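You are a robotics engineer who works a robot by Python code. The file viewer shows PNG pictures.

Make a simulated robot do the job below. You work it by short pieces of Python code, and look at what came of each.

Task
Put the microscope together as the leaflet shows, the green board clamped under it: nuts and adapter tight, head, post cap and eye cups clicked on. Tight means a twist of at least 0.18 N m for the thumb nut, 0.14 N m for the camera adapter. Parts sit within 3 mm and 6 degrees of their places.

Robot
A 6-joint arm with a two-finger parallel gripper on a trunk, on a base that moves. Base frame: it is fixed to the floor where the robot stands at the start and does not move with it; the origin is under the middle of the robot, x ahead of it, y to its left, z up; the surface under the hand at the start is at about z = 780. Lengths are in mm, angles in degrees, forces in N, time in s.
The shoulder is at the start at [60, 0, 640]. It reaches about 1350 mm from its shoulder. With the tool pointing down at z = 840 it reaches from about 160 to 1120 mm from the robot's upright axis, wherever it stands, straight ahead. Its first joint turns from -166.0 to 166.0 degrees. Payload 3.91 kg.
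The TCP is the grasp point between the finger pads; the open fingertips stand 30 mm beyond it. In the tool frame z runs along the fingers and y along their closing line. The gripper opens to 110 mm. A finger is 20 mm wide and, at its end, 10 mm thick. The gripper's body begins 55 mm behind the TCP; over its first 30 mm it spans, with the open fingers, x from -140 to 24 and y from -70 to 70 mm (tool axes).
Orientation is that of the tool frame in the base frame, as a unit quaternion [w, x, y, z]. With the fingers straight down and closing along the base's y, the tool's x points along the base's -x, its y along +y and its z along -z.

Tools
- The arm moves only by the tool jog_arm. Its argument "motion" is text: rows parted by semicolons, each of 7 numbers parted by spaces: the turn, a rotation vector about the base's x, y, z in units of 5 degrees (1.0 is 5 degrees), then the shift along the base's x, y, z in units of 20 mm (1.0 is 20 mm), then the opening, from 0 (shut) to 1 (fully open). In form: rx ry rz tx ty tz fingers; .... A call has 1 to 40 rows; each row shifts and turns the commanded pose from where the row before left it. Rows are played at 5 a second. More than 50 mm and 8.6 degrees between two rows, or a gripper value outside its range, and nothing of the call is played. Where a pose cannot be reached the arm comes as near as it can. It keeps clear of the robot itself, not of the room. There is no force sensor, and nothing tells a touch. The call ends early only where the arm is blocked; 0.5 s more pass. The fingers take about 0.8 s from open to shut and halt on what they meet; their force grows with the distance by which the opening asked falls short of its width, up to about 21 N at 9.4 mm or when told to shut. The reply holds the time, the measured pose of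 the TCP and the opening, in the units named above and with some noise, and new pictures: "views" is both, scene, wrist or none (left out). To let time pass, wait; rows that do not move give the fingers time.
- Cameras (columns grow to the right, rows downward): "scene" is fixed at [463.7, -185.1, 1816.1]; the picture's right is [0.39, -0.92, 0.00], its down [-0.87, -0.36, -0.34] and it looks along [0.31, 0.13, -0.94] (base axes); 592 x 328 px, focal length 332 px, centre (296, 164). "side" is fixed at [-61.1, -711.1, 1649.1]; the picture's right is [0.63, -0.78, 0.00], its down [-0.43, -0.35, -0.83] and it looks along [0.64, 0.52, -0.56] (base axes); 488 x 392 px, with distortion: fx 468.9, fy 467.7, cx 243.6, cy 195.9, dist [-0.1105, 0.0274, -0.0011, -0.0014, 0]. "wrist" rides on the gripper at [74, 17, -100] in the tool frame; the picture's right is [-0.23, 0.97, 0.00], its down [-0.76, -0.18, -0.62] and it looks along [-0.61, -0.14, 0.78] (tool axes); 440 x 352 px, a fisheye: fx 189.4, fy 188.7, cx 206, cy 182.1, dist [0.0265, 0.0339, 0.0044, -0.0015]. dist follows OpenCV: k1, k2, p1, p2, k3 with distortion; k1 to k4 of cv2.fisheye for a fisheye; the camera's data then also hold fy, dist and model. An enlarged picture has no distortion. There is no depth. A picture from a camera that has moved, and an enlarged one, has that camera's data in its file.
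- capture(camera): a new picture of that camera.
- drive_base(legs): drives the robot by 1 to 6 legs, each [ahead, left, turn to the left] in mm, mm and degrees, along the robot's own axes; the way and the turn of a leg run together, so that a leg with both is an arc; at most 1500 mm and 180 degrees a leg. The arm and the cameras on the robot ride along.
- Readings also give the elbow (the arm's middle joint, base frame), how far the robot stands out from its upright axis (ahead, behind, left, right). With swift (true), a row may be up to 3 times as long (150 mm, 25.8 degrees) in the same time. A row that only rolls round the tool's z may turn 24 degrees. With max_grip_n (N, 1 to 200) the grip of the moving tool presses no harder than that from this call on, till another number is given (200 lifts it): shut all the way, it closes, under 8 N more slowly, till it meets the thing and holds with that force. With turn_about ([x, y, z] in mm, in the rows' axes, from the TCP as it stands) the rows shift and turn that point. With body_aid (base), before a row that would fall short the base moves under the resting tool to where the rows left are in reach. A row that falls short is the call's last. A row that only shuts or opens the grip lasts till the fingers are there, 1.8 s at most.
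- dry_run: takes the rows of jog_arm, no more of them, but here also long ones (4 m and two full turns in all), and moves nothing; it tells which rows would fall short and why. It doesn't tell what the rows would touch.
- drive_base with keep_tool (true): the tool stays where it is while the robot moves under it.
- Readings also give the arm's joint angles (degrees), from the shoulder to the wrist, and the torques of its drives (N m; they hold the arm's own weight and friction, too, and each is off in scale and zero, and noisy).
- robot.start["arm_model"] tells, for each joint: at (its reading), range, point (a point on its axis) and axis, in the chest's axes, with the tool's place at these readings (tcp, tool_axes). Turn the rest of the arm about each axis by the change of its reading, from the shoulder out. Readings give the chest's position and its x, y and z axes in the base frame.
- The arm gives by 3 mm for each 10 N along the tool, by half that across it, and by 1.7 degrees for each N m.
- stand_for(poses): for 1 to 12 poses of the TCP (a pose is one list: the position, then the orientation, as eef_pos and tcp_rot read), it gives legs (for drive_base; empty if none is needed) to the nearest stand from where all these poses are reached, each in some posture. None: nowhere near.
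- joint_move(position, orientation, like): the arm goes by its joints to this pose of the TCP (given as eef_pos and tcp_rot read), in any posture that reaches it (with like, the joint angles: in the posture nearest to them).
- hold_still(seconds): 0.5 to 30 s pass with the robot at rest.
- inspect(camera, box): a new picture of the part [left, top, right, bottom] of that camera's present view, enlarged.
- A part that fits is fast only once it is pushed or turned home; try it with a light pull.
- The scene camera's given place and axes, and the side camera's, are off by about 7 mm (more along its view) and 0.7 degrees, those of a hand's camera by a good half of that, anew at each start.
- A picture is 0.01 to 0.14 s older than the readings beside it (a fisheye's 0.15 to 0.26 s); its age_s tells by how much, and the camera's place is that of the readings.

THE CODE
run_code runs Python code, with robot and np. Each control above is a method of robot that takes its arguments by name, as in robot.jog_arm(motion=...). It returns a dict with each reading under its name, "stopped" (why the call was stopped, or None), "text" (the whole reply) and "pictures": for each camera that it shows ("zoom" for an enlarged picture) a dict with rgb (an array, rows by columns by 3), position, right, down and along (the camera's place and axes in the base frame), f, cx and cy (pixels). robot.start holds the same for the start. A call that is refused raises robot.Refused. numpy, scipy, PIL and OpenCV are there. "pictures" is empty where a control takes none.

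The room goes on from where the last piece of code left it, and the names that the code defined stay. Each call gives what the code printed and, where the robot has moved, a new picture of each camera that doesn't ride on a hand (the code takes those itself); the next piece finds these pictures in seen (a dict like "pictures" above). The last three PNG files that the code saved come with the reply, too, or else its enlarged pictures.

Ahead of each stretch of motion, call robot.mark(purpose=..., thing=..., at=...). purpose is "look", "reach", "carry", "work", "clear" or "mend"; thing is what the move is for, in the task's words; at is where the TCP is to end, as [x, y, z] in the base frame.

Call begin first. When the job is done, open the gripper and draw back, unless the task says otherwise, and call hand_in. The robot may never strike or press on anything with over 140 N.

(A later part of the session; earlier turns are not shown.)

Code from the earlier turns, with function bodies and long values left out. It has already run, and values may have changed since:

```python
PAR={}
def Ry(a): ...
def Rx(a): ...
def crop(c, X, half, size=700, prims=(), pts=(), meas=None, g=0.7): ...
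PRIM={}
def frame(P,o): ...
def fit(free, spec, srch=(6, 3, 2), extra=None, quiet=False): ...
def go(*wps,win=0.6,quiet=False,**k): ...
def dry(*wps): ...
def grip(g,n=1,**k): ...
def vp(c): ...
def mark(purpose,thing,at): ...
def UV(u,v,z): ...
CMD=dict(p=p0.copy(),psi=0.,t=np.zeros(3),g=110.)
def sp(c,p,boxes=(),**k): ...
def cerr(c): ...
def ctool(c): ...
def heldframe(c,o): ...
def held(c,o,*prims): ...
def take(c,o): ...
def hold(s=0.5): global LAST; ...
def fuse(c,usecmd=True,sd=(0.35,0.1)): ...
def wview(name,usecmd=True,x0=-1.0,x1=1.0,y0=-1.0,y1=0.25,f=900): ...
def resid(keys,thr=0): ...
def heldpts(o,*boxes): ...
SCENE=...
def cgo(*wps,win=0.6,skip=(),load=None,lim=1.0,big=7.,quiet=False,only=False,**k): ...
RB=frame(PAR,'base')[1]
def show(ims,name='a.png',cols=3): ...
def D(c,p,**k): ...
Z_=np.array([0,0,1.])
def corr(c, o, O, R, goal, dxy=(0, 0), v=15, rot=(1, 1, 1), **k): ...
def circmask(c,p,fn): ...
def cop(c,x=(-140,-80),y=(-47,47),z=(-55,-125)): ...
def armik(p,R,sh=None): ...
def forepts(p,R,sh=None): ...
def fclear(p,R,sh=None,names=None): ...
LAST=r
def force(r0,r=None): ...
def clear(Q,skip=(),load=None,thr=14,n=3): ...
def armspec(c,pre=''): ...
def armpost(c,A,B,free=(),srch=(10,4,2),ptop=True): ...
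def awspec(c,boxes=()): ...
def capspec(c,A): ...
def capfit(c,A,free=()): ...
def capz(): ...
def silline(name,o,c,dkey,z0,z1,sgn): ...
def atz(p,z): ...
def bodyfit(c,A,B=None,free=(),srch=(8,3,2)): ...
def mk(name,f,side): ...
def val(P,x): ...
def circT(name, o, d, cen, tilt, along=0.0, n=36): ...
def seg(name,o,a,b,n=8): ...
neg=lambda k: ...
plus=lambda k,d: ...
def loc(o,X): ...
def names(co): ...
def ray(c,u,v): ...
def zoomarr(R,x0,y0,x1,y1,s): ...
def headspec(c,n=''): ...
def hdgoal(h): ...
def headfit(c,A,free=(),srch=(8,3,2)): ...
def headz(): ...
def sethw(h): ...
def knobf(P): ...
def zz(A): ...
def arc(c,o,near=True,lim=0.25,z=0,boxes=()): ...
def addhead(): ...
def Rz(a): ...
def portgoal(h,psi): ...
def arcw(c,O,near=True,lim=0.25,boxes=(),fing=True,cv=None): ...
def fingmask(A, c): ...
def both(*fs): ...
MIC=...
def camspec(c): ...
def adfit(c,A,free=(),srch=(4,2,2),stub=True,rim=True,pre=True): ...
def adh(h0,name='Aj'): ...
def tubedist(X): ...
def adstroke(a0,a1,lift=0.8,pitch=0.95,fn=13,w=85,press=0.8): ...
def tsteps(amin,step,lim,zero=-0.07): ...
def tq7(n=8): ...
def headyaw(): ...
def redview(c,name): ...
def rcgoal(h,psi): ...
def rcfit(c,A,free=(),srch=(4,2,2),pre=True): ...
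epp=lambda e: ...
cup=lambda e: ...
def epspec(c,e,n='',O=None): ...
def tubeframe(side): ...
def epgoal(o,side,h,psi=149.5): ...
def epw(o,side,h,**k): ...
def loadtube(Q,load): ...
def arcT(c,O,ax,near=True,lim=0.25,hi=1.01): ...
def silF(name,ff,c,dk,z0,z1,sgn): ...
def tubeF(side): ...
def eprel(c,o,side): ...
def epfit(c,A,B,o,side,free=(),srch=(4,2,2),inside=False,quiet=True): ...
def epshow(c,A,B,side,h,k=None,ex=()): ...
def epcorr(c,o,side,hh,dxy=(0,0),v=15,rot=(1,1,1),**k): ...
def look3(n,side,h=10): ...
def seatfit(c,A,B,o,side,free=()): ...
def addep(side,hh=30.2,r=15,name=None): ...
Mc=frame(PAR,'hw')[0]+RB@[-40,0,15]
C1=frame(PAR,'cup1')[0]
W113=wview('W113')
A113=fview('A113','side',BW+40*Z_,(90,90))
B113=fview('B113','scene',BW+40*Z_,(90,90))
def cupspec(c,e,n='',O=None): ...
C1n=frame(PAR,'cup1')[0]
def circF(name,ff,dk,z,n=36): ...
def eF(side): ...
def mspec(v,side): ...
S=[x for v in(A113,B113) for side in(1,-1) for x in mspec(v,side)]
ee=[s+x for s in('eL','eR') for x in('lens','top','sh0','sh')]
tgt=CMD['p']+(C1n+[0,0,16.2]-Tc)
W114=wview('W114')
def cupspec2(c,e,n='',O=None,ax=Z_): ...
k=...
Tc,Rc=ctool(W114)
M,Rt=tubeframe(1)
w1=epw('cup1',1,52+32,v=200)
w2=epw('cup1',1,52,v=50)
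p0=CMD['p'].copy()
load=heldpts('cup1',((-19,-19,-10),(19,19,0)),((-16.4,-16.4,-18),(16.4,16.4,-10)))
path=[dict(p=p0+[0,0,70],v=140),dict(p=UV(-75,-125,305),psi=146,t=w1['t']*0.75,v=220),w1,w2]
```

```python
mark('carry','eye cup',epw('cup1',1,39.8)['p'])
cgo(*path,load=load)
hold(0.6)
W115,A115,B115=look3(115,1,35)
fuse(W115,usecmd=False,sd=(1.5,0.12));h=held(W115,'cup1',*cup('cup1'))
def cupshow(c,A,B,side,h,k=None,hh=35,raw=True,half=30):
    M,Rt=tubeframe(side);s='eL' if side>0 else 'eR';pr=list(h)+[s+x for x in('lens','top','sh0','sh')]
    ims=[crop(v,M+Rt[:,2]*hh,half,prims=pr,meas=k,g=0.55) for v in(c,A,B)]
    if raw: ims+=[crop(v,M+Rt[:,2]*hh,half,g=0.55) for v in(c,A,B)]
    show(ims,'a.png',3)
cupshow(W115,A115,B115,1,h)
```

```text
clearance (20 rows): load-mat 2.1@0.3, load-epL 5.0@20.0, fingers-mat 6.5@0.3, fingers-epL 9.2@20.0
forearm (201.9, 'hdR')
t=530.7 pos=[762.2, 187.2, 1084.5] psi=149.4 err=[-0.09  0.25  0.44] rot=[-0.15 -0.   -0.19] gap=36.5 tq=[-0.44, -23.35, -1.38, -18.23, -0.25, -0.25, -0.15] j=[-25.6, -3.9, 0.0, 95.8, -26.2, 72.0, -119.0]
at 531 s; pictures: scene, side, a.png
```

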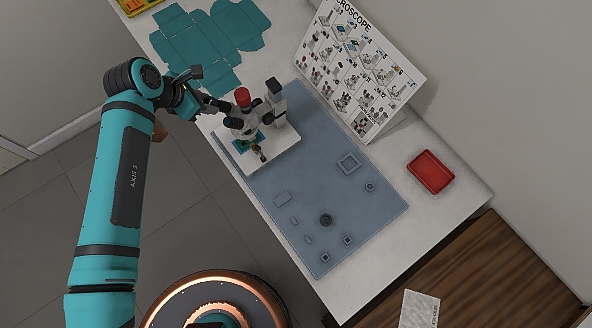

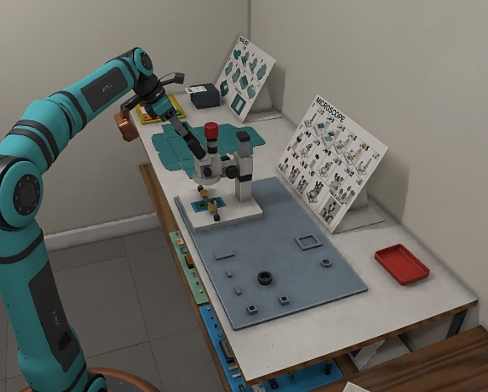

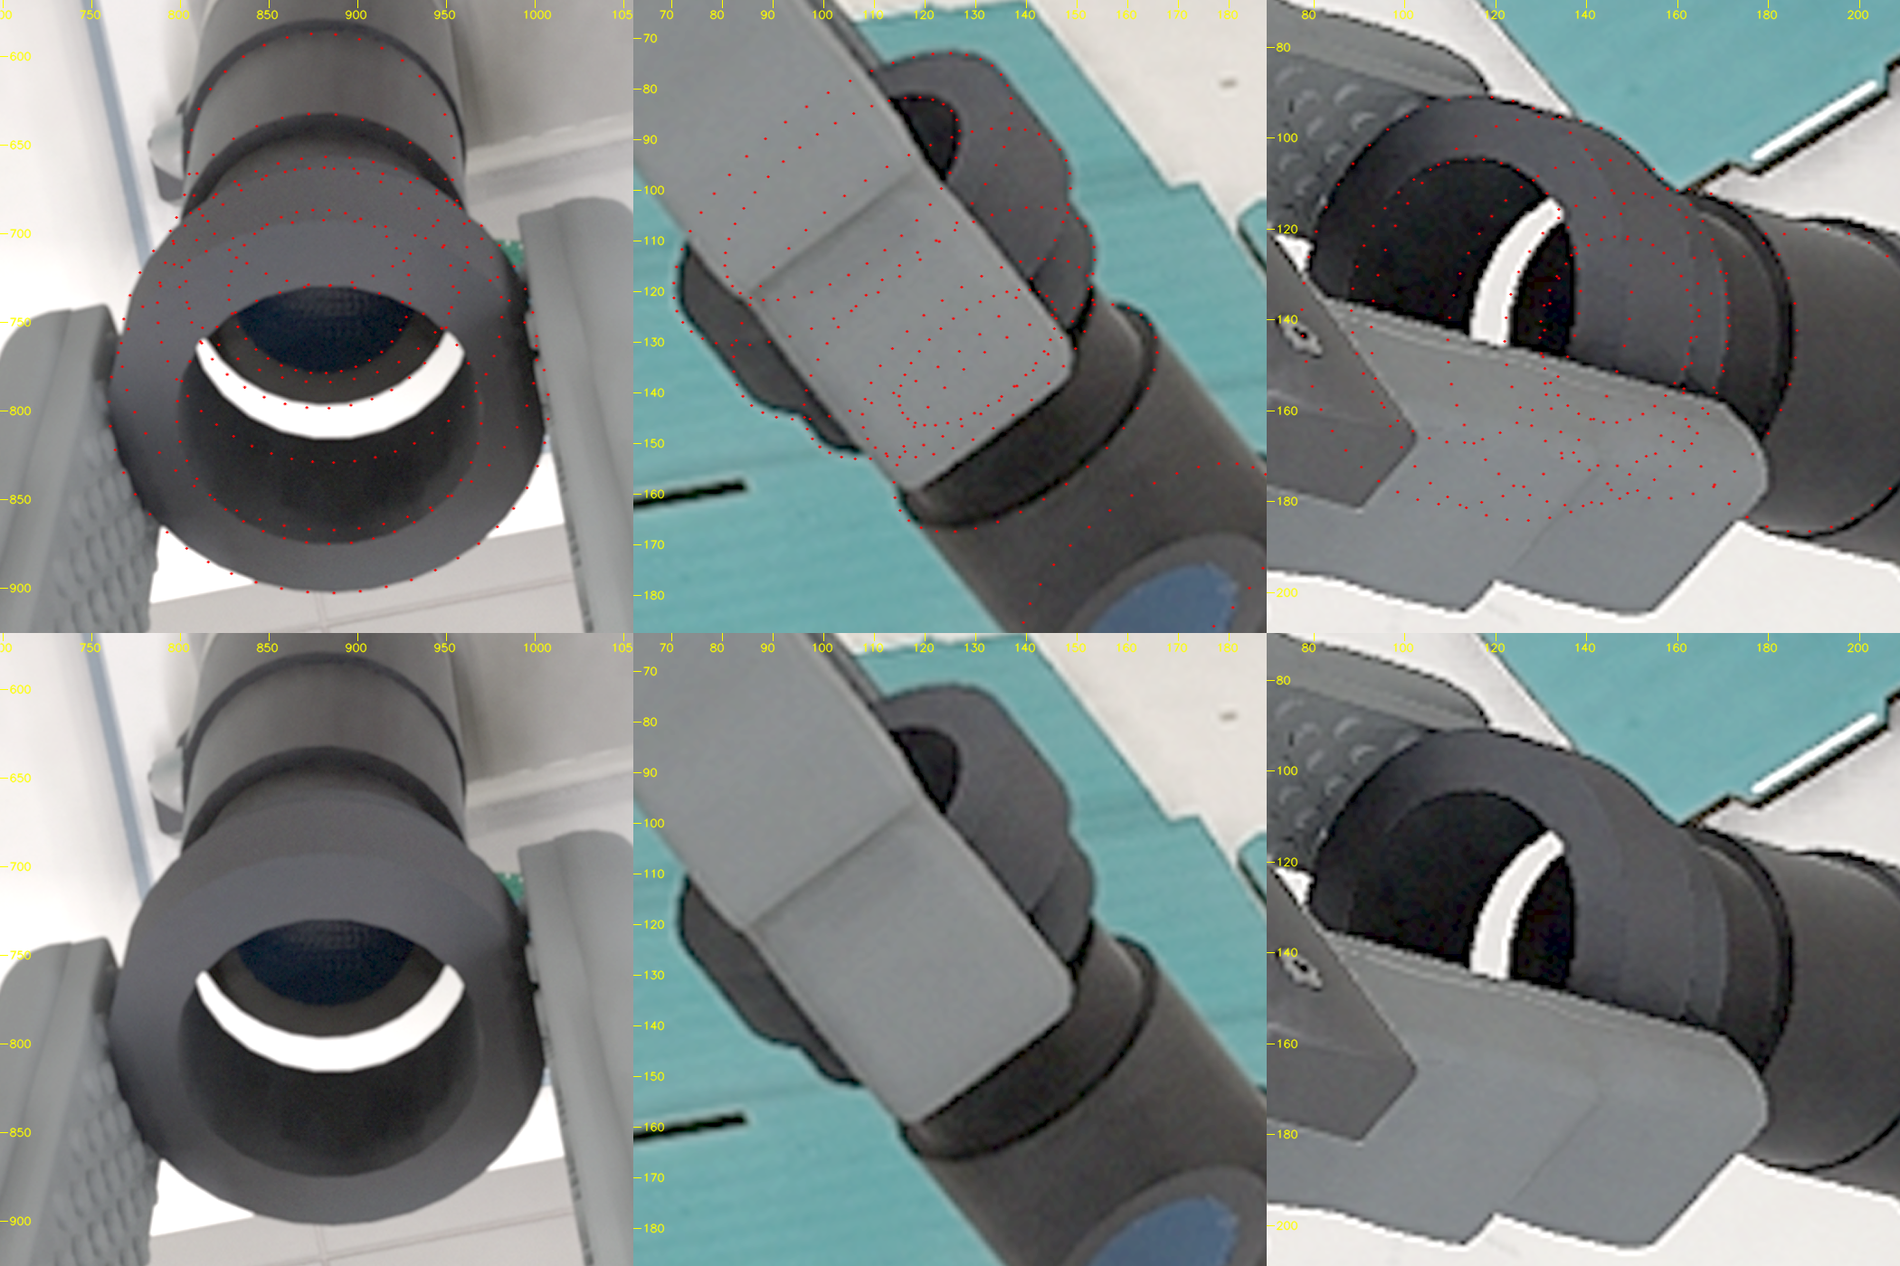

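```python
def cuprel(c,o,side):
    E,Re=eF(side)(PAR);Oh,Rh=heldframe(c,o)(PAR);ax=Re.T@Rh[:,2]
    end=Re.T@(Oh+Rh[:,2]*PAR['cup.bz']-E);top=Re.T@(Oh-E)
    print('cup bottom rel. eyepiece top',np.round(end,2),'top',np.round(top,2),'lean',np.round(np.degrees(ax[:2]),2));return end
def thru(v,ff,m=0.8):
    # points seen through the cup's top opening
    O,R=ff(PAR);C=R.T@(np.array(v['position'])-O)
    def kp(X):
        L=(X-O)@R;t=(0-L[:,2])/(C[2]-L[:,2]);P=L+(C-L)*t[:,None];return np.hypot(P[:,0],P[:,1])<PAR['cup.i']/2-m
    return kp
def cupfit(c,A,B,o,side,free=(),srch=(4,2,2),gapseen=True,quiet=True,refuse=True):
    if refuse: fuse(c,usecmd=False,sd=(1.5,0.12))
    h=held(c,o,*cup(o));n=c['name']+':'+o;hfn=heldframe(c,o)
    circF(n+'lowin',hfn,'cup.i','cup.bz');h=h+[n+'lowin']
    s='eL' if side>0 else 'eR';s2='eR' if side>0 else 'eL';E,Re=eF(side)(PAR);ax=Re[:,2];Oh,Rh=hfn(PAR)
    S=[D(c,n+'in',keep=arcT(c,Oh,ax,True,0.5),thr=4),D(c,n+'in',keep=arcT(c,Oh,ax,False,0.2),thr=2),D(c,n+'out',keep=arcT(c,Oh,ax,False,0.7),thr=4)]
    S=[D(c,n+'in',thr=2),D(c,n+'out',keep=arcT(c,Oh,ax,False,0.7),thr=4)]
    for v in(c,B):
        fm=fingmask(v,c) if v is B else (lambda X:np.ones(len(X),bool))
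        if gapseen: S+=[D(v,n+'lowin',keep=both(arcT(v,Oh,ax,False,0.3),thru(v,hfn,1.5),fm),thr=10),D(v,s+'top',keep=both(arcT(v,E,ax,False,0.3),thru(v,hfn,1.5),fm),thr=10)]
    S+=[D(B,n+'in',keep=fingmask(B,c),thr=3),D(A,n+'in',keep=fingmask(A,c),thr=3)]
    S+=[D(c,s+'sh0',keep=arcT(c,E,ax,True,0.6),thr=4)] if gapseen else []
    S+=[D(c,'wtout'+s[1],keep=arcT(c,E,ax,True,0.6),thr=3)]
    for sg in(1,-1):
        S.append(D(A,silF(f'cs{A["name"]}{sg}',hfn,A,'cup.o',-1,-9,sg),thr=6))
        S.append(D(c,silF(f'es{c["name"]}{sg}',eF(side),c,'ep.d',-14,-28,sg),thr=6))
        for v in(A,B): S.append(D(v,silF(f'es{v["name"]}{sg}',eF(side),v,'ep.d',-14,-28,sg),thr=6))
    if side>0: S+=[D(v,'eRlens',thr=3) for v in(c,A,B)]
    S+=[sp(c,'baseout',MIC,sides=[1,2,3],pol=-1,thr=4)]
    k=fit(vp(c)+list(free),S,srch=srch,quiet=quiet);resid(k);print(cerr(c));cuprel(c,o,side);return k,h,S
k,h,S=cupfit(W115,A115,B115,'cup1',1,free=['cup1H.x','cup1H.y','cup1H.z','cup1H.p','eL.dx','eL.dy'],quiet=False)
cupshow(W115,A115,B115,1,h,k,raw=False)
```

```text
W115_0=0.43(0.11)  W115_1=0.13(0.15)  W115_2=-0.22(0.12)  W115_3=0.10(0.05)  W115_4=0.04(0.04)  W115_5=0.11(0.04)  cup1H.x=-0.84(0.08)  cup1H.y=-0.01(0.04)  cup1H.z=-15.94(0.13)  cup1H.p=-0.43(0.20)  eL.dx=-0.08(0.05)  eL.dy=-0.19(0.06)
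   res W115/W115:cup1in:37:0.24 W115/W115:cup1out:12:0.80 W115/W115:cup1lowin:13:1.25 W115/eLtop:11:0.29 B115/W115:cup1lowin:5:0.04 B115/eLtop:5:0.50 B115/W115:cup1in:17:0.17 A115/W115:cup1in:9:0.32 W115/eLsh0:11:2.06 W115/wtoutL:11:0.21 A115/csA1151:7:0.41 W115/esW1151:6:0.72 A115/esA1151:7:0.40 B115/esB1151:7:0.55 A115/csA115-1:7:0.69 W115/esW115-1:6:0.55 A115/esA115-1:7:0.34 B115/esB115-1:3:1.00 W115/eRlens:36:0.26 A115/eRlens:36:0.32 B115/eRlens:36:0.22 W115/baseout:6:0.09
A115/W115:cup1in:9:0.32 A115/csA115-1:7:0.69 A115/csA1151:7:0.41 A115/eRlens:36:0.32 A115/esA115-1:7:0.34 A115/esA1151:7:0.40 B115/W115:cup1in:17:0.17 B115/W115:cup1lowin:5:0.04 B115/eLtop:5:0.50 B115/eRlens:36:0.22 B115/esB115-1:3:1.00 B115/esB1151:7:0.55 W115/W115:cup1in:37:0.24 W115/W115:cup1lowin:13:1.25 W115/W115:cup1out:12:0.80 W115/baseout:6:0.09 W115/eLsh0:11:2.06 W115/eLtop:11:0.29 W115/eRlens:36:0.26 W115/esW115-1:6:0.55 W115/esW1151:6:0.72 W115/wtoutL:11:0.21
(array([-0.55, -0.05, -0.14]), array([-0.04,  0.13, -0.09]))
cup bottom rel. eyepiece top [-0.8  -0.37  4.5 ] top [-0.85 -0.37 22.51] lean [-0.15 -0.02]
at 531 s; pictures: a.png
```

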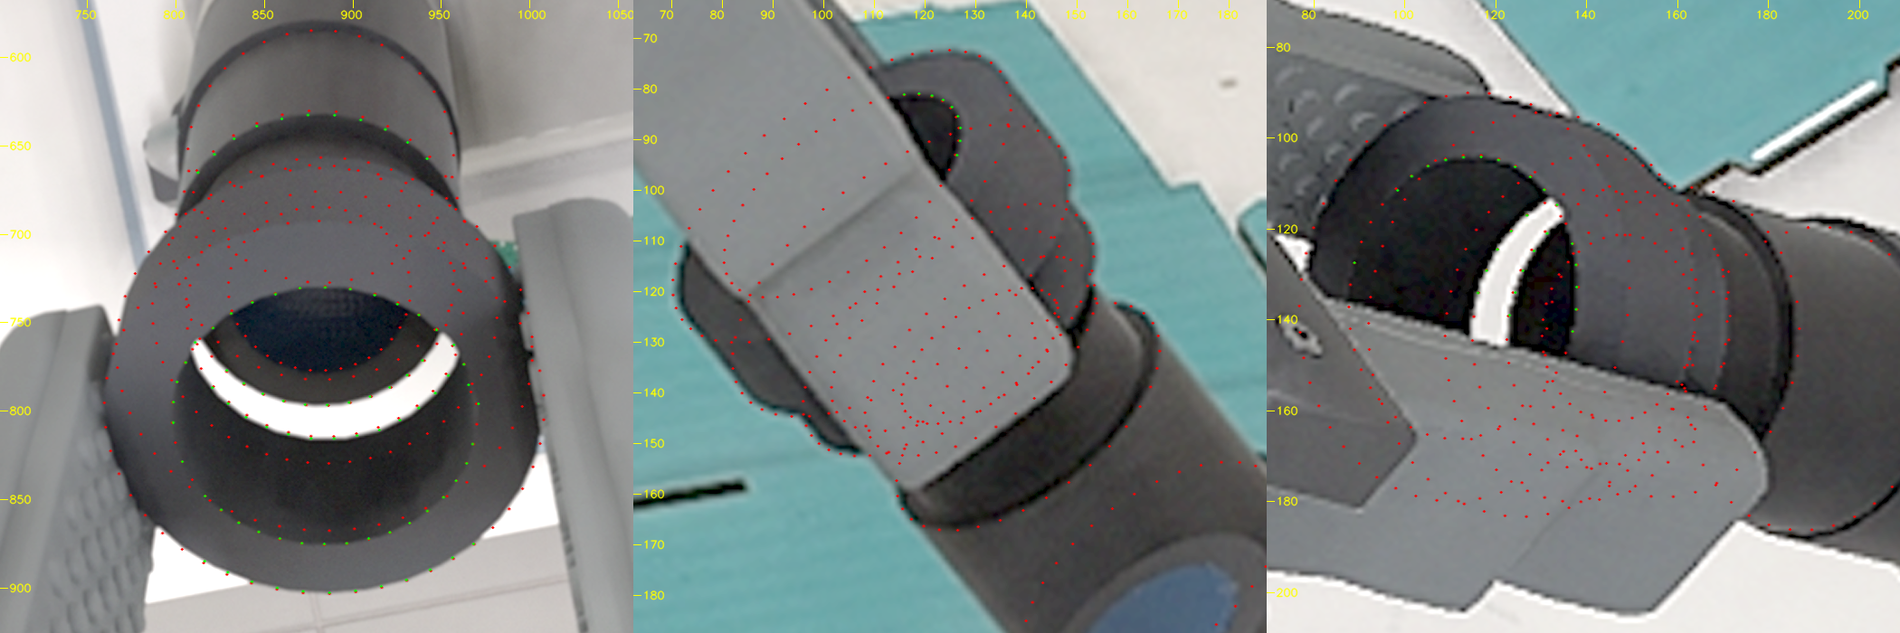

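```python
def sidecheck(c,A,o,side):
    P0=dict(PAR);s='eL' if side>0 else 'eR';hfn=heldframe(c,o)
    S=[]
    for sg in(1,-1):
        S.append(D(A,silF(f'cs{A["name"]}{sg}',hfn,A,'cup.o',-1,-9,sg),thr=6))
        S.append(D(A,silF(f'es{A["name"]}{sg}',eF(side),A,'ep.d',-14,-28,sg),thr=6))
    k=fit([o+'H.x',s+'.dx','cup.o','ep.d'],S,srch=(3,2,1.5));e=cuprel(c,o,side);PAR.update(P0);return e
sidecheck(W115,A115,'cup1',1)
print(A115['position'],Rt.T@(np.array(A115['position'])-M))
```

```text
cup1H.x=-1.09(0.09)  eL.dx=-0.10(0.10)  cup.o=37.76(0.18)  ep.d=29.45(0.19)
   res A115/csA1151:7:0.02 A115/esA1151:7:0.09 A115/csA115-1:7:0.04 A115/esA115-1:7:0.07
cup bottom rel. eyepiece top [-0.53 -0.37  4.5 ] top [-0.57 -0.37 22.51] lean [-0.15 -0.02]
[ -61.1 -711.1 1649.1] [   66.48 -1190.05   687.37]
at 531 s; pictures: none, as the robot has not moved
```

```python
M,Rt=tubeframe(1)
go(dict(p=CMD['p']+Rt@np.array([0.45,0.35,-3.4]),v=12,s=1));hold(0.6)
W116,A116,B116=look3(116,1,35)
k,h,S=cupfit(W116,A116,B116,'cup1',1,srch=(3,2,1.5))
sidecheck(W116,A116,'cup1',1)
cupshow(W116,A116,B116,1,h,k)
```

```text
t=532.6 pos=[764.6, 184.6, 1082.0] psi=149.4 err=[ 0.31 -1.59  0.64] rot=[-0.15 -0.   -0.19] gap=36.5 tq=[-0.31, -22.09, -1.18, -17.88, -0.21, -0.25, -0.14] j=[-25.4, -3.8, 0.0, 95.9, -26.2, 71.7, -119.0]
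A116/W116:cup1in:10:0.41 A116/csA116-1:7:0.09 A116/csA1161:7:0.21 A116/eRlens:36:0.30 A116/esA116-1:7:0.34 A116/esA1161:7:0.38 B116/W116:cup1in:19:0.23 B116/W116:cup1lowin:6:0.60 B116/eLtop:5:0.60 B116/eRlens:36:0.21 B116/esB1161:7:0.55 W116/W116:cup1in:36:0.30 W116/W116:cup1lowin:8:1.26 W116/W116:cup1out:12:0.80 W116/baseout:5:0.02 W116/eLsh0:4:0.57 W116/eLtop:7:0.91 W116/eRlens:4:0.49 W116/esW116-1:1:1.42 W116/esW1161:2:1.34 W116/wtoutL:6:0.87
(array([-0.35, -0.75,  1.12]), array([-0.13,  0.12, -0.16]))
cup bottom rel. eyepiece top [ 0.78 -0.56  1.92] top [ 0.72 -0.54 19.93] lean [-0.21  0.08]
cup1H.x=-0.81(0.09)  eL.dx=-0.10(0.10)  cup.o=37.75(0.18)  ep.d=29.46(0.19)
   res A116/csA1161:7:0.03 A116/esA1161:7:0.10 A116/csA116-1:7:0.01 A116/esA116-1:7:0.08
cup bottom rel. eyepiece top [ 0.77 -0.56  1.92] top [ 0.71 -0.54 19.93] lean [-0.21  0.08]
at 533 s; pictures: scene, side, a.png
```

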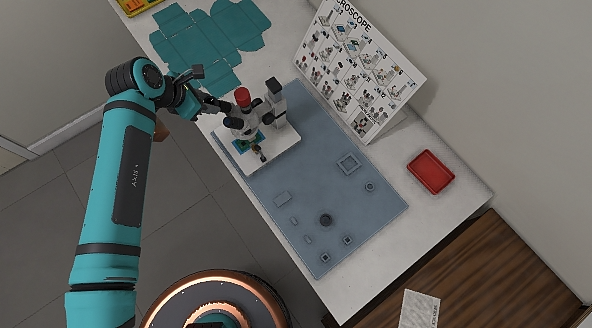

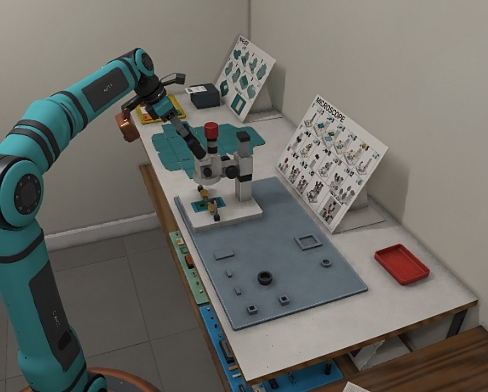

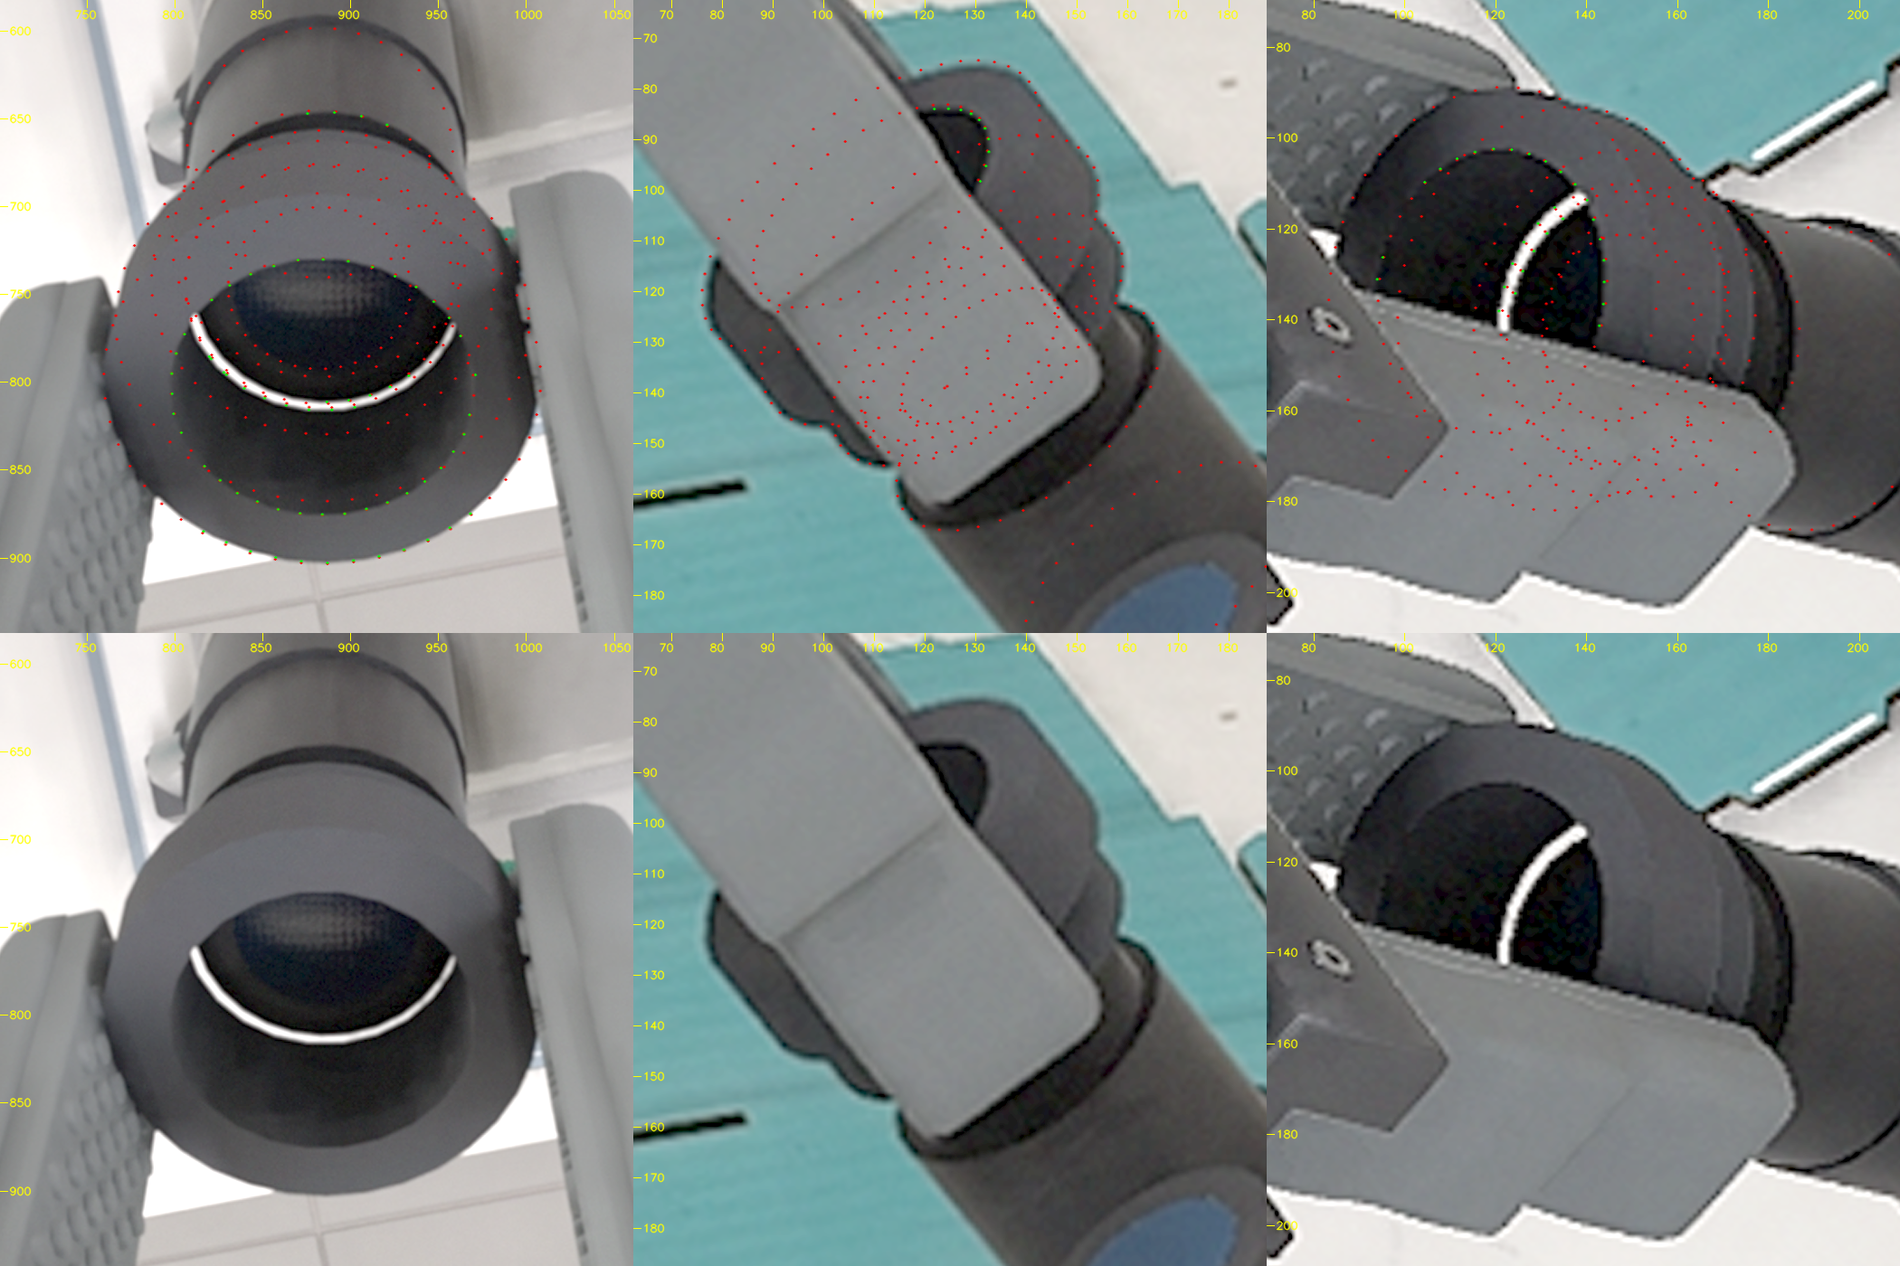

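```python
def prefit(c,side):
    fuse(c,usecmd=False,sd=(1.5,0.12))
    S=[sp(c,'baseout',MIC,sides=[1,2,3],pol=-1,thr=4)]+([D(c,'eRlens',thr=3)] if side>0 else [])
    fit(vp(c),S,srch=(12,5,3),quiet=True)
prefit(W116,1)
k,h,S=cupfit(W116,A116,B116,'cup1',1,srch=(5,3,2,1.5),refuse=False)
sidecheck(W116,A116,'cup1',1)
cupshow(W116,A116,B116,1,h,k,raw=False)
```

```text
A116/W116:cup1in:9:0.38 A116/csA116-1:7:0.75 A116/csA1161:7:0.49 A116/eRlens:36:0.30 A116/esA116-1:7:0.34 A116/esA1161:7:0.38 B116/W116:cup1in:18:0.15 B116/W116:cup1lowin:5:0.08 B116/eLtop:5:0.60 B116/eRlens:36:0.21 B116/esB1161:7:0.55 W116/W116:cup1in:36:0.32 W116/W116:cup1lowin:8:1.28 W116/W116:cup1out:12:0.85 W116/baseout:4:0.04 W116/eLtop:13:0.45 W116/eRlens:36:0.23 W116/esW116-1:6:0.44 W116/esW1161:6:0.64 W116/wtoutL:10:0.19
(array([ 0.01, -0.22,  0.39]), array([ 0.03,  0.1 , -0.03]))
cup bottom rel. eyepiece top [0.4  0.18 1.27] top [ 0.36  0.15 19.28] lean [-0.14 -0.11]
cup1H.x=-1.13(0.09)  eL.dx=-0.10(0.10)  cup.o=37.77(0.18)  ep.d=29.46(0.19)
   res A116/csA1161:7:0.02 A116/esA1161:7:0.10 A116/csA116-1:7:0.02 A116/esA116-1:7:0.08
cup bottom rel. eyepiece top [0.72 0.18 1.26] top [ 0.67  0.15 19.28] lean [-0.14 -0.11]
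at 533 s; pictures: a.png
```

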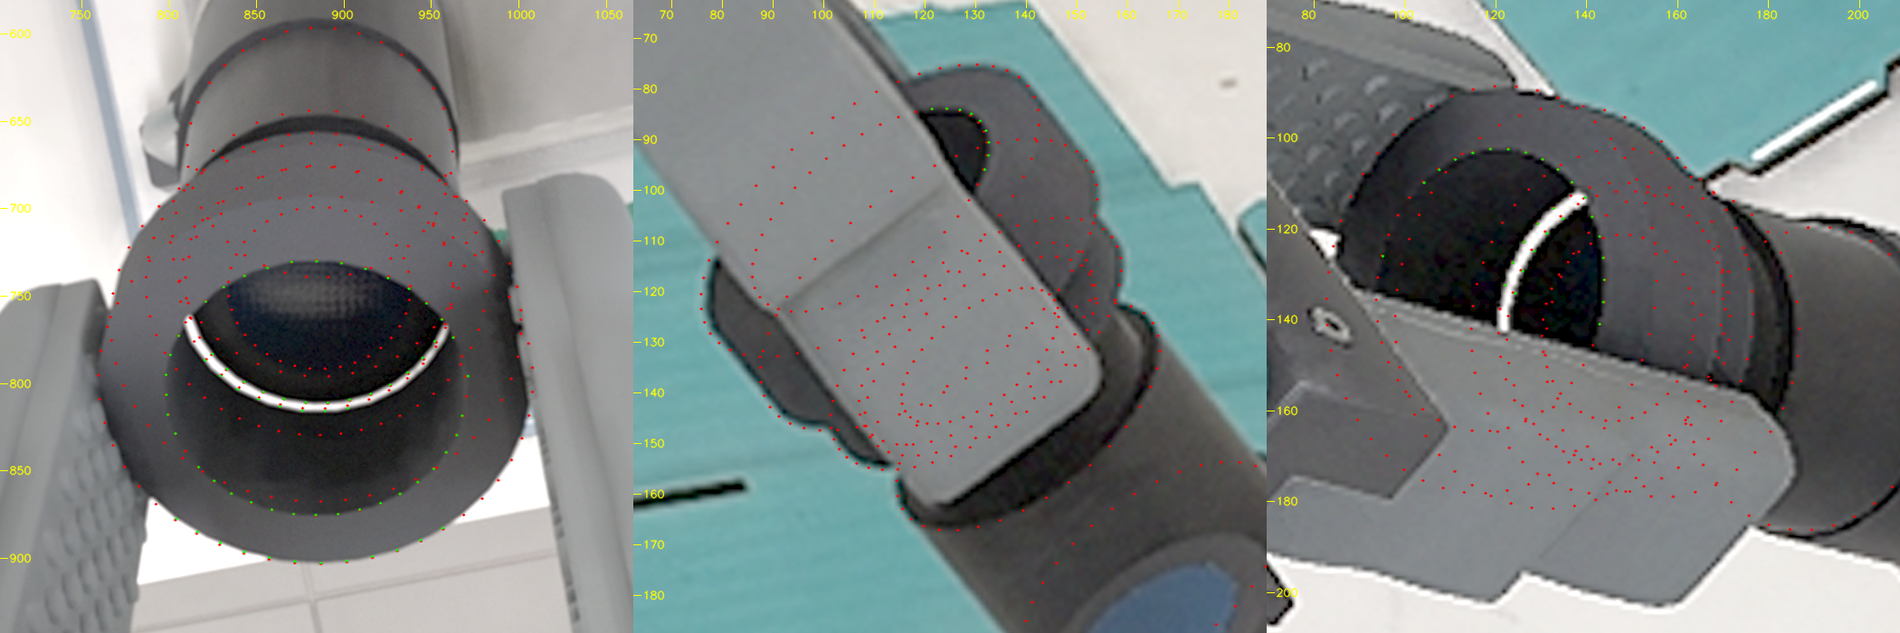

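```python
r0=dict(LAST);M,Rt=tubeframe(1)
pA=CMD['p']+Rt@np.array([-0.6,-0.15,-0.2]);pB=CMD['p']+Rt@np.array([-0.6,-0.15,-4.4])
go(dict(p=pA,v=4),dict(p=pB,v=7));hold(0.5)
print(force(r0))
W117,A117,B117=look3(117,1,35)
prefit(W117,1)
k,h,S=cupfit(W117,A117,B117,'cup1',1,srch=(5,3,2,1.5),refuse=False,gapseen=False)
sidecheck(W117,A117,'cup1',1)
cupshow(W117,A117,B117,1,h,k)
```

```text
t=534.7 pos=[765.8, 186.2, 1077.8] psi=149.4 err=[0.1  1.   0.54] rot=[-0.15 -0.   -0.19] gap=36.5 tq=[-0.25, -22.17, -1.66, -18.21, -0.25, -0.18, -0.09] j=[-25.3, -3.7, 0.0, 96.3, -26.2, 71.2, -119.0]
[ 0.08 -0.19]
A117/W117:cup1in:10:0.28 A117/csA117-1:7:0.72 A117/csA1171:7:0.44 A117/eRlens:36:0.28 A117/esA117-1:7:0.34 A117/esA1171:7:0.39 B117/W117:cup1in:19:0.14 B117/eRlens:36:0.23 B117/esB1171:7:0.50 W117/W117:cup1in:39:0.25 W117/W117:cup1out:13:0.92 W117/baseout:5:0.05 W117/eRlens:36:0.21 W117/esW117-1:5:0.87 W117/esW1171:5:0.63 W117/wtoutL:10:0.18
(array([-0.06,  0.07,  0.12]), array([ 0.  ,  0.12, -0.08]))
cup bottom rel. eyepiece top [-0.51  0.21 -3.26] top [-0.55  0.19 14.75] lean [-0.14 -0.05]
cup1H.x=-1.12(0.09)  eL.dx=-0.10(0.10)  cup.o=37.77(0.18)  ep.d=29.45(0.19)
   res A117/csA1171:7:0.03 A117/esA1171:7:0.12 A117/csA117-1:7:0.02 A117/esA117-1:7:0.05
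cup bottom rel. eyepiece top [-0.21  0.21 -3.26] top [-0.25  0.19 14.75] lean [-0.14 -0.05]
at 535 s; pictures: scene, side, a.png
```

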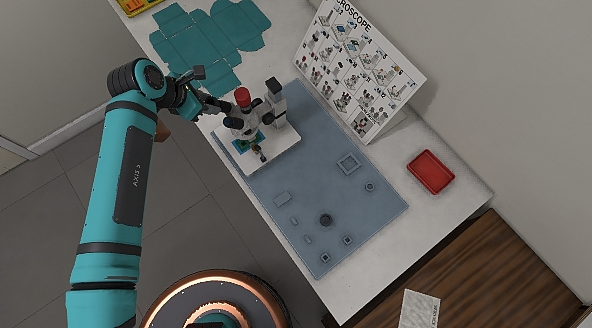

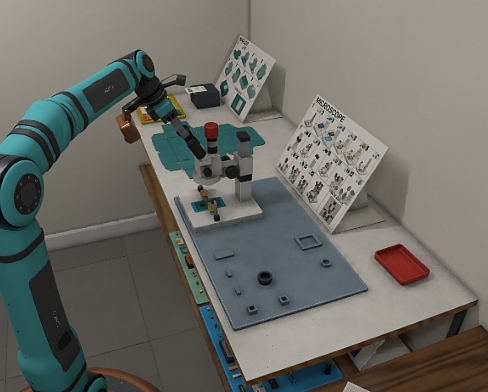

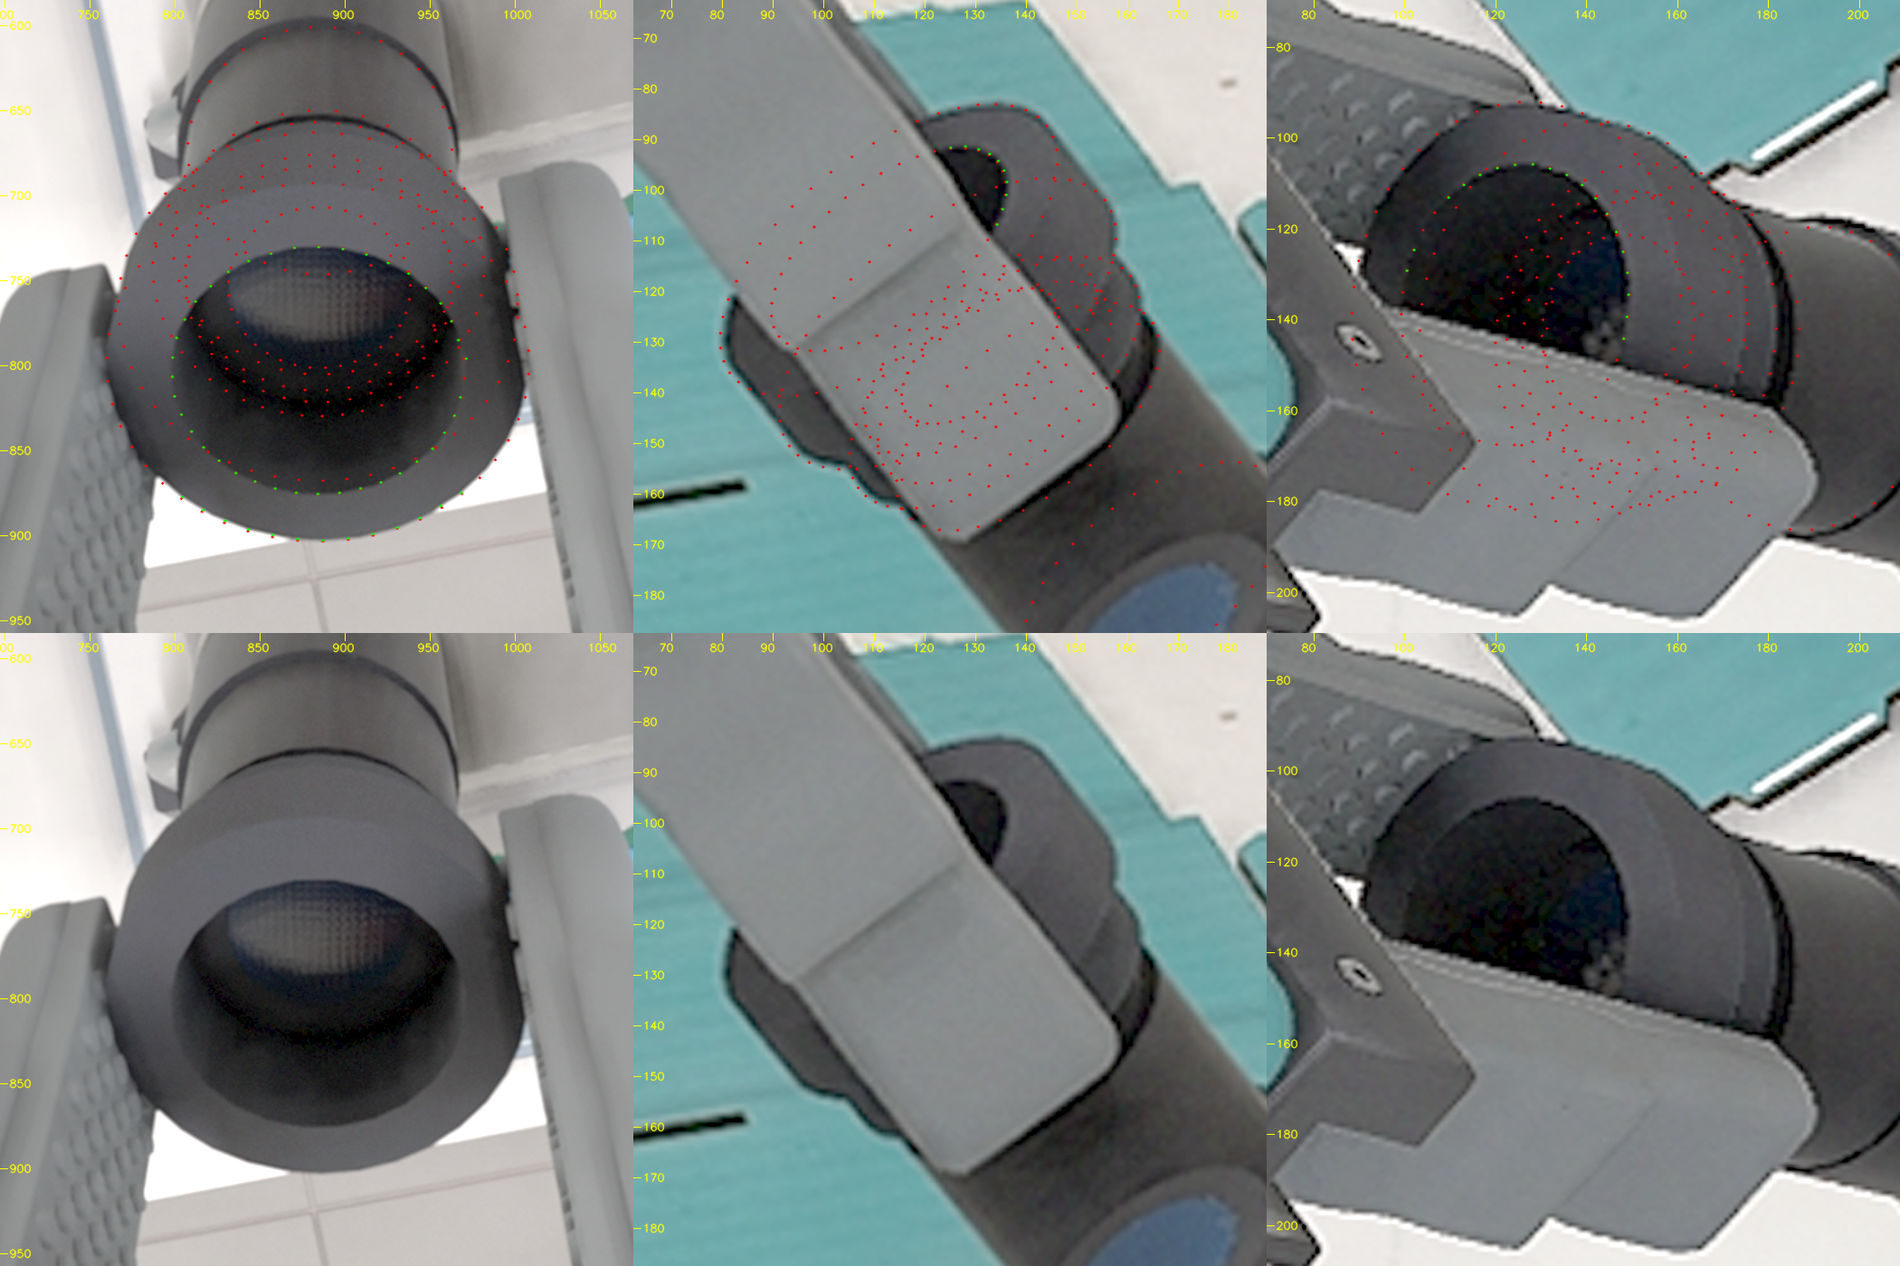

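```python
def depth(n,o,side,showit=False):
    c,A,B=look3(n,side,35);prefit(c,side)
    k,h,S=cupfit(c,A,B,o,side,srch=(5,3,2,1.5),refuse=False,gapseen=False,free=[o+'H.z'])
    print('in hand z',round(PAR[o+'H.z'],2),'cmd axial',round(float((CMD['p']-tubeframe(side)[0])@tubeframe(side)[1][:,2]),2))
    return c,A,B,h,k
mark('work','eye cup',CMD['p']-Rt[:,2]*5)
pS=CMD['p']+Rt@np.array([0.15,-0.1,0])
go(dict(p=pS-Rt[:,2]*6.0,v=8));hold(0.5);print('F',force(r0))
W118,A118,B118,h,k=depth(118,'cup1',1)
cupshow(W118,A118,B118,1,h,k)
```

```text
t=536.8 pos=[767.4, 182.6, 1073.5] psi=149.4 err=[-0.99 -0.92  1.34] rot=[-0.18 -0.11 -0.18] gap=36.5 tq=[0.01, -21.79, -1.38, -17.45, -0.09, 0.13, -0.07] j=[-25.1, -3.6, 0.0, 96.6, -26.3, 70.7, -119.0]
F [2.16 3.12]
A118/W118:cup1in:10:0.23 A118/csA118-1:7:0.62 A118/csA1181:7:0.33 A118/eRlens:36:0.20 A118/esA118-1:7:0.27 A118/esA1181:7:0.51 B118/W118:cup1in:21:0.23 B118/eRlens:36:0.27 B118/esB1181:7:0.71 W118/W118:cup1in:39:0.25 W118/W118:cup1out:12:0.89 W118/baseout:4:0.17 W118/eRlens:36:0.29 W118/esW118-1:2:0.95 W118/esW1181:3:0.67 W118/wtoutL:10:0.19
(array([-0.6 ,  0.36,  1.13]), array([-0.01,  0.02, -0.06]))
cup bottom rel. eyepiece top [-0.32  0.12 -8.13] top [-0.39  0.09  9.88] lean [-0.24 -0.1 ]
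in hand z -15.99 cmd axial 54.46
at 537 s; pictures: scene, side, a.png
```

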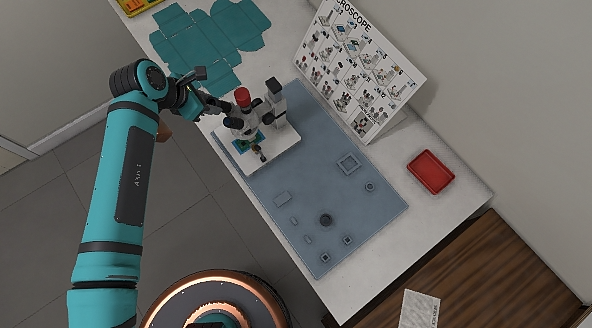

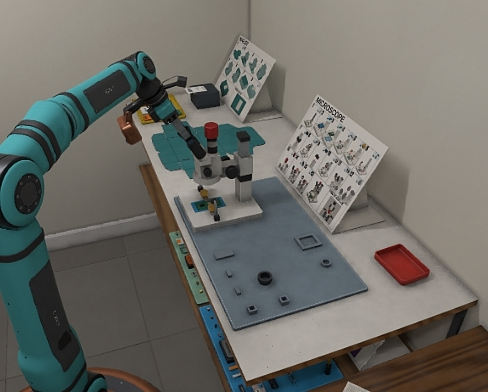

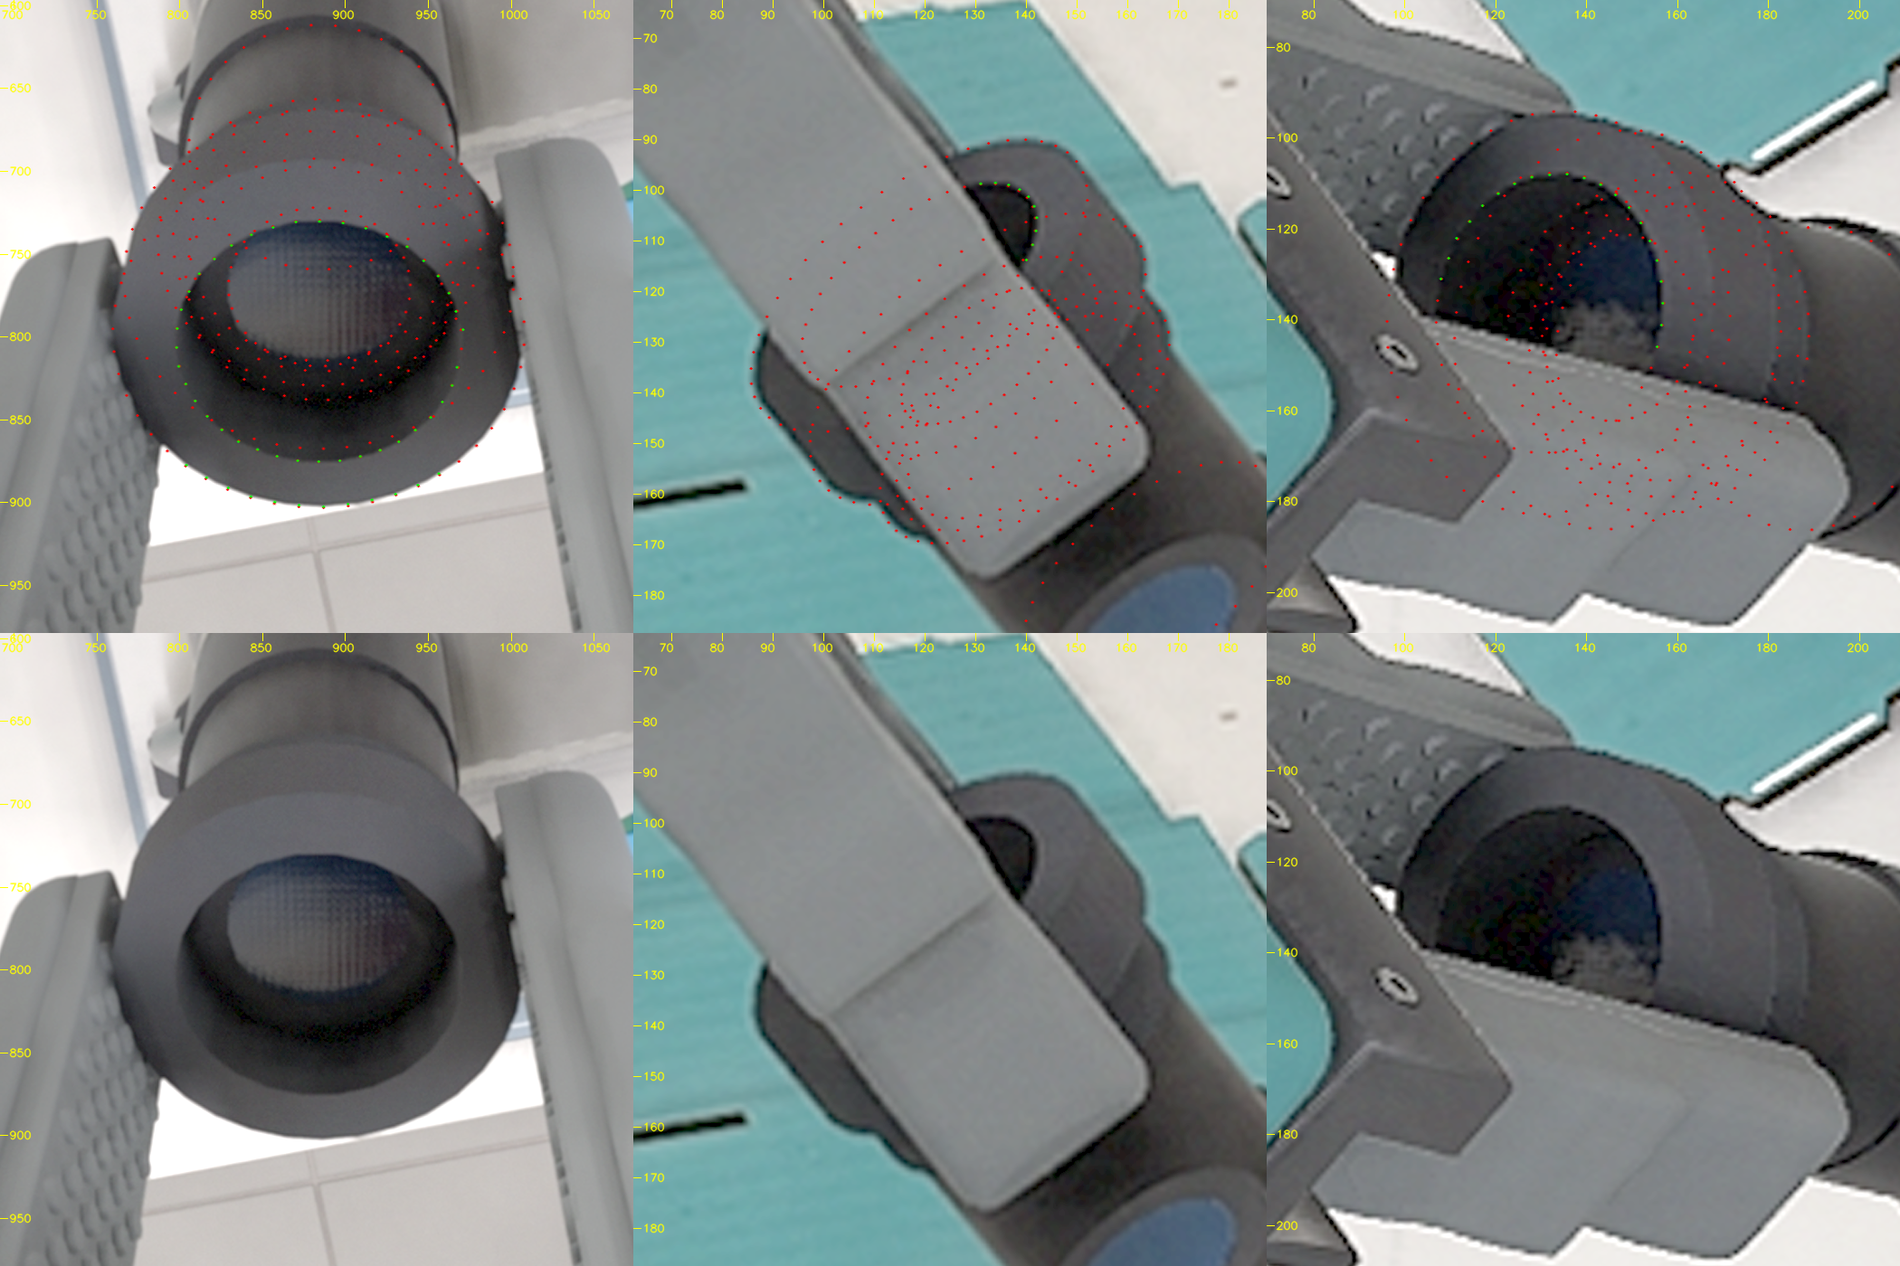

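```python
go(dict(p=pS-Rt[:,2]*10.5,v=6));hold(0.5);print('F',force(r0))
W119,A119,B119,h,k=depth(119,'cup1',1)
cupshow(W119,A119,B119,1,h,k)
```

```text
t=538.8 pos=[767.5, 182.7, 1073.2] psi=149.4 err=[-2.86  0.33  4.92] rot=[-0.1  -0.13 -0.04] gap=36.5 tq=[2.21, -15.02, -1.19, -13.27, -0.08, -0.05, -0.07] j=[-25.0, -3.6, 0.0, 96.6, -26.3, 70.6, -119.0]
F [12.53  8.47]
A119/W119:cup1in:10:0.11 A119/csA119-1:7:0.50 A119/csA1191:7:0.19 A119/eRlens:36:0.23 A119/esA119-1:7:0.18 A119/esA1191:7:0.66 B119/W119:cup1in:20:0.23 B119/eRlens:36:0.34 B119/esB1191:7:0.59 W119/W119:cup1in:38:0.25 W119/W119:cup1out:12:0.92 W119/baseout:5:0.16 W119/eRlens:36:0.27 W119/esW119-1:2:0.97 W119/esW1191:3:0.68 W119/wtoutL:10:0.19
(array([-2.59,  1.49,  4.99]), array([ 0.03, -0.02, -0.03]))
cup bottom rel. eyepiece top [-0.33  0.13 -8.14] top [-0.41  0.09  9.87] lean [-0.24 -0.16]
in hand z -15.98 cmd axial 49.96
at 539 s; pictures: scene, side, a.png
```

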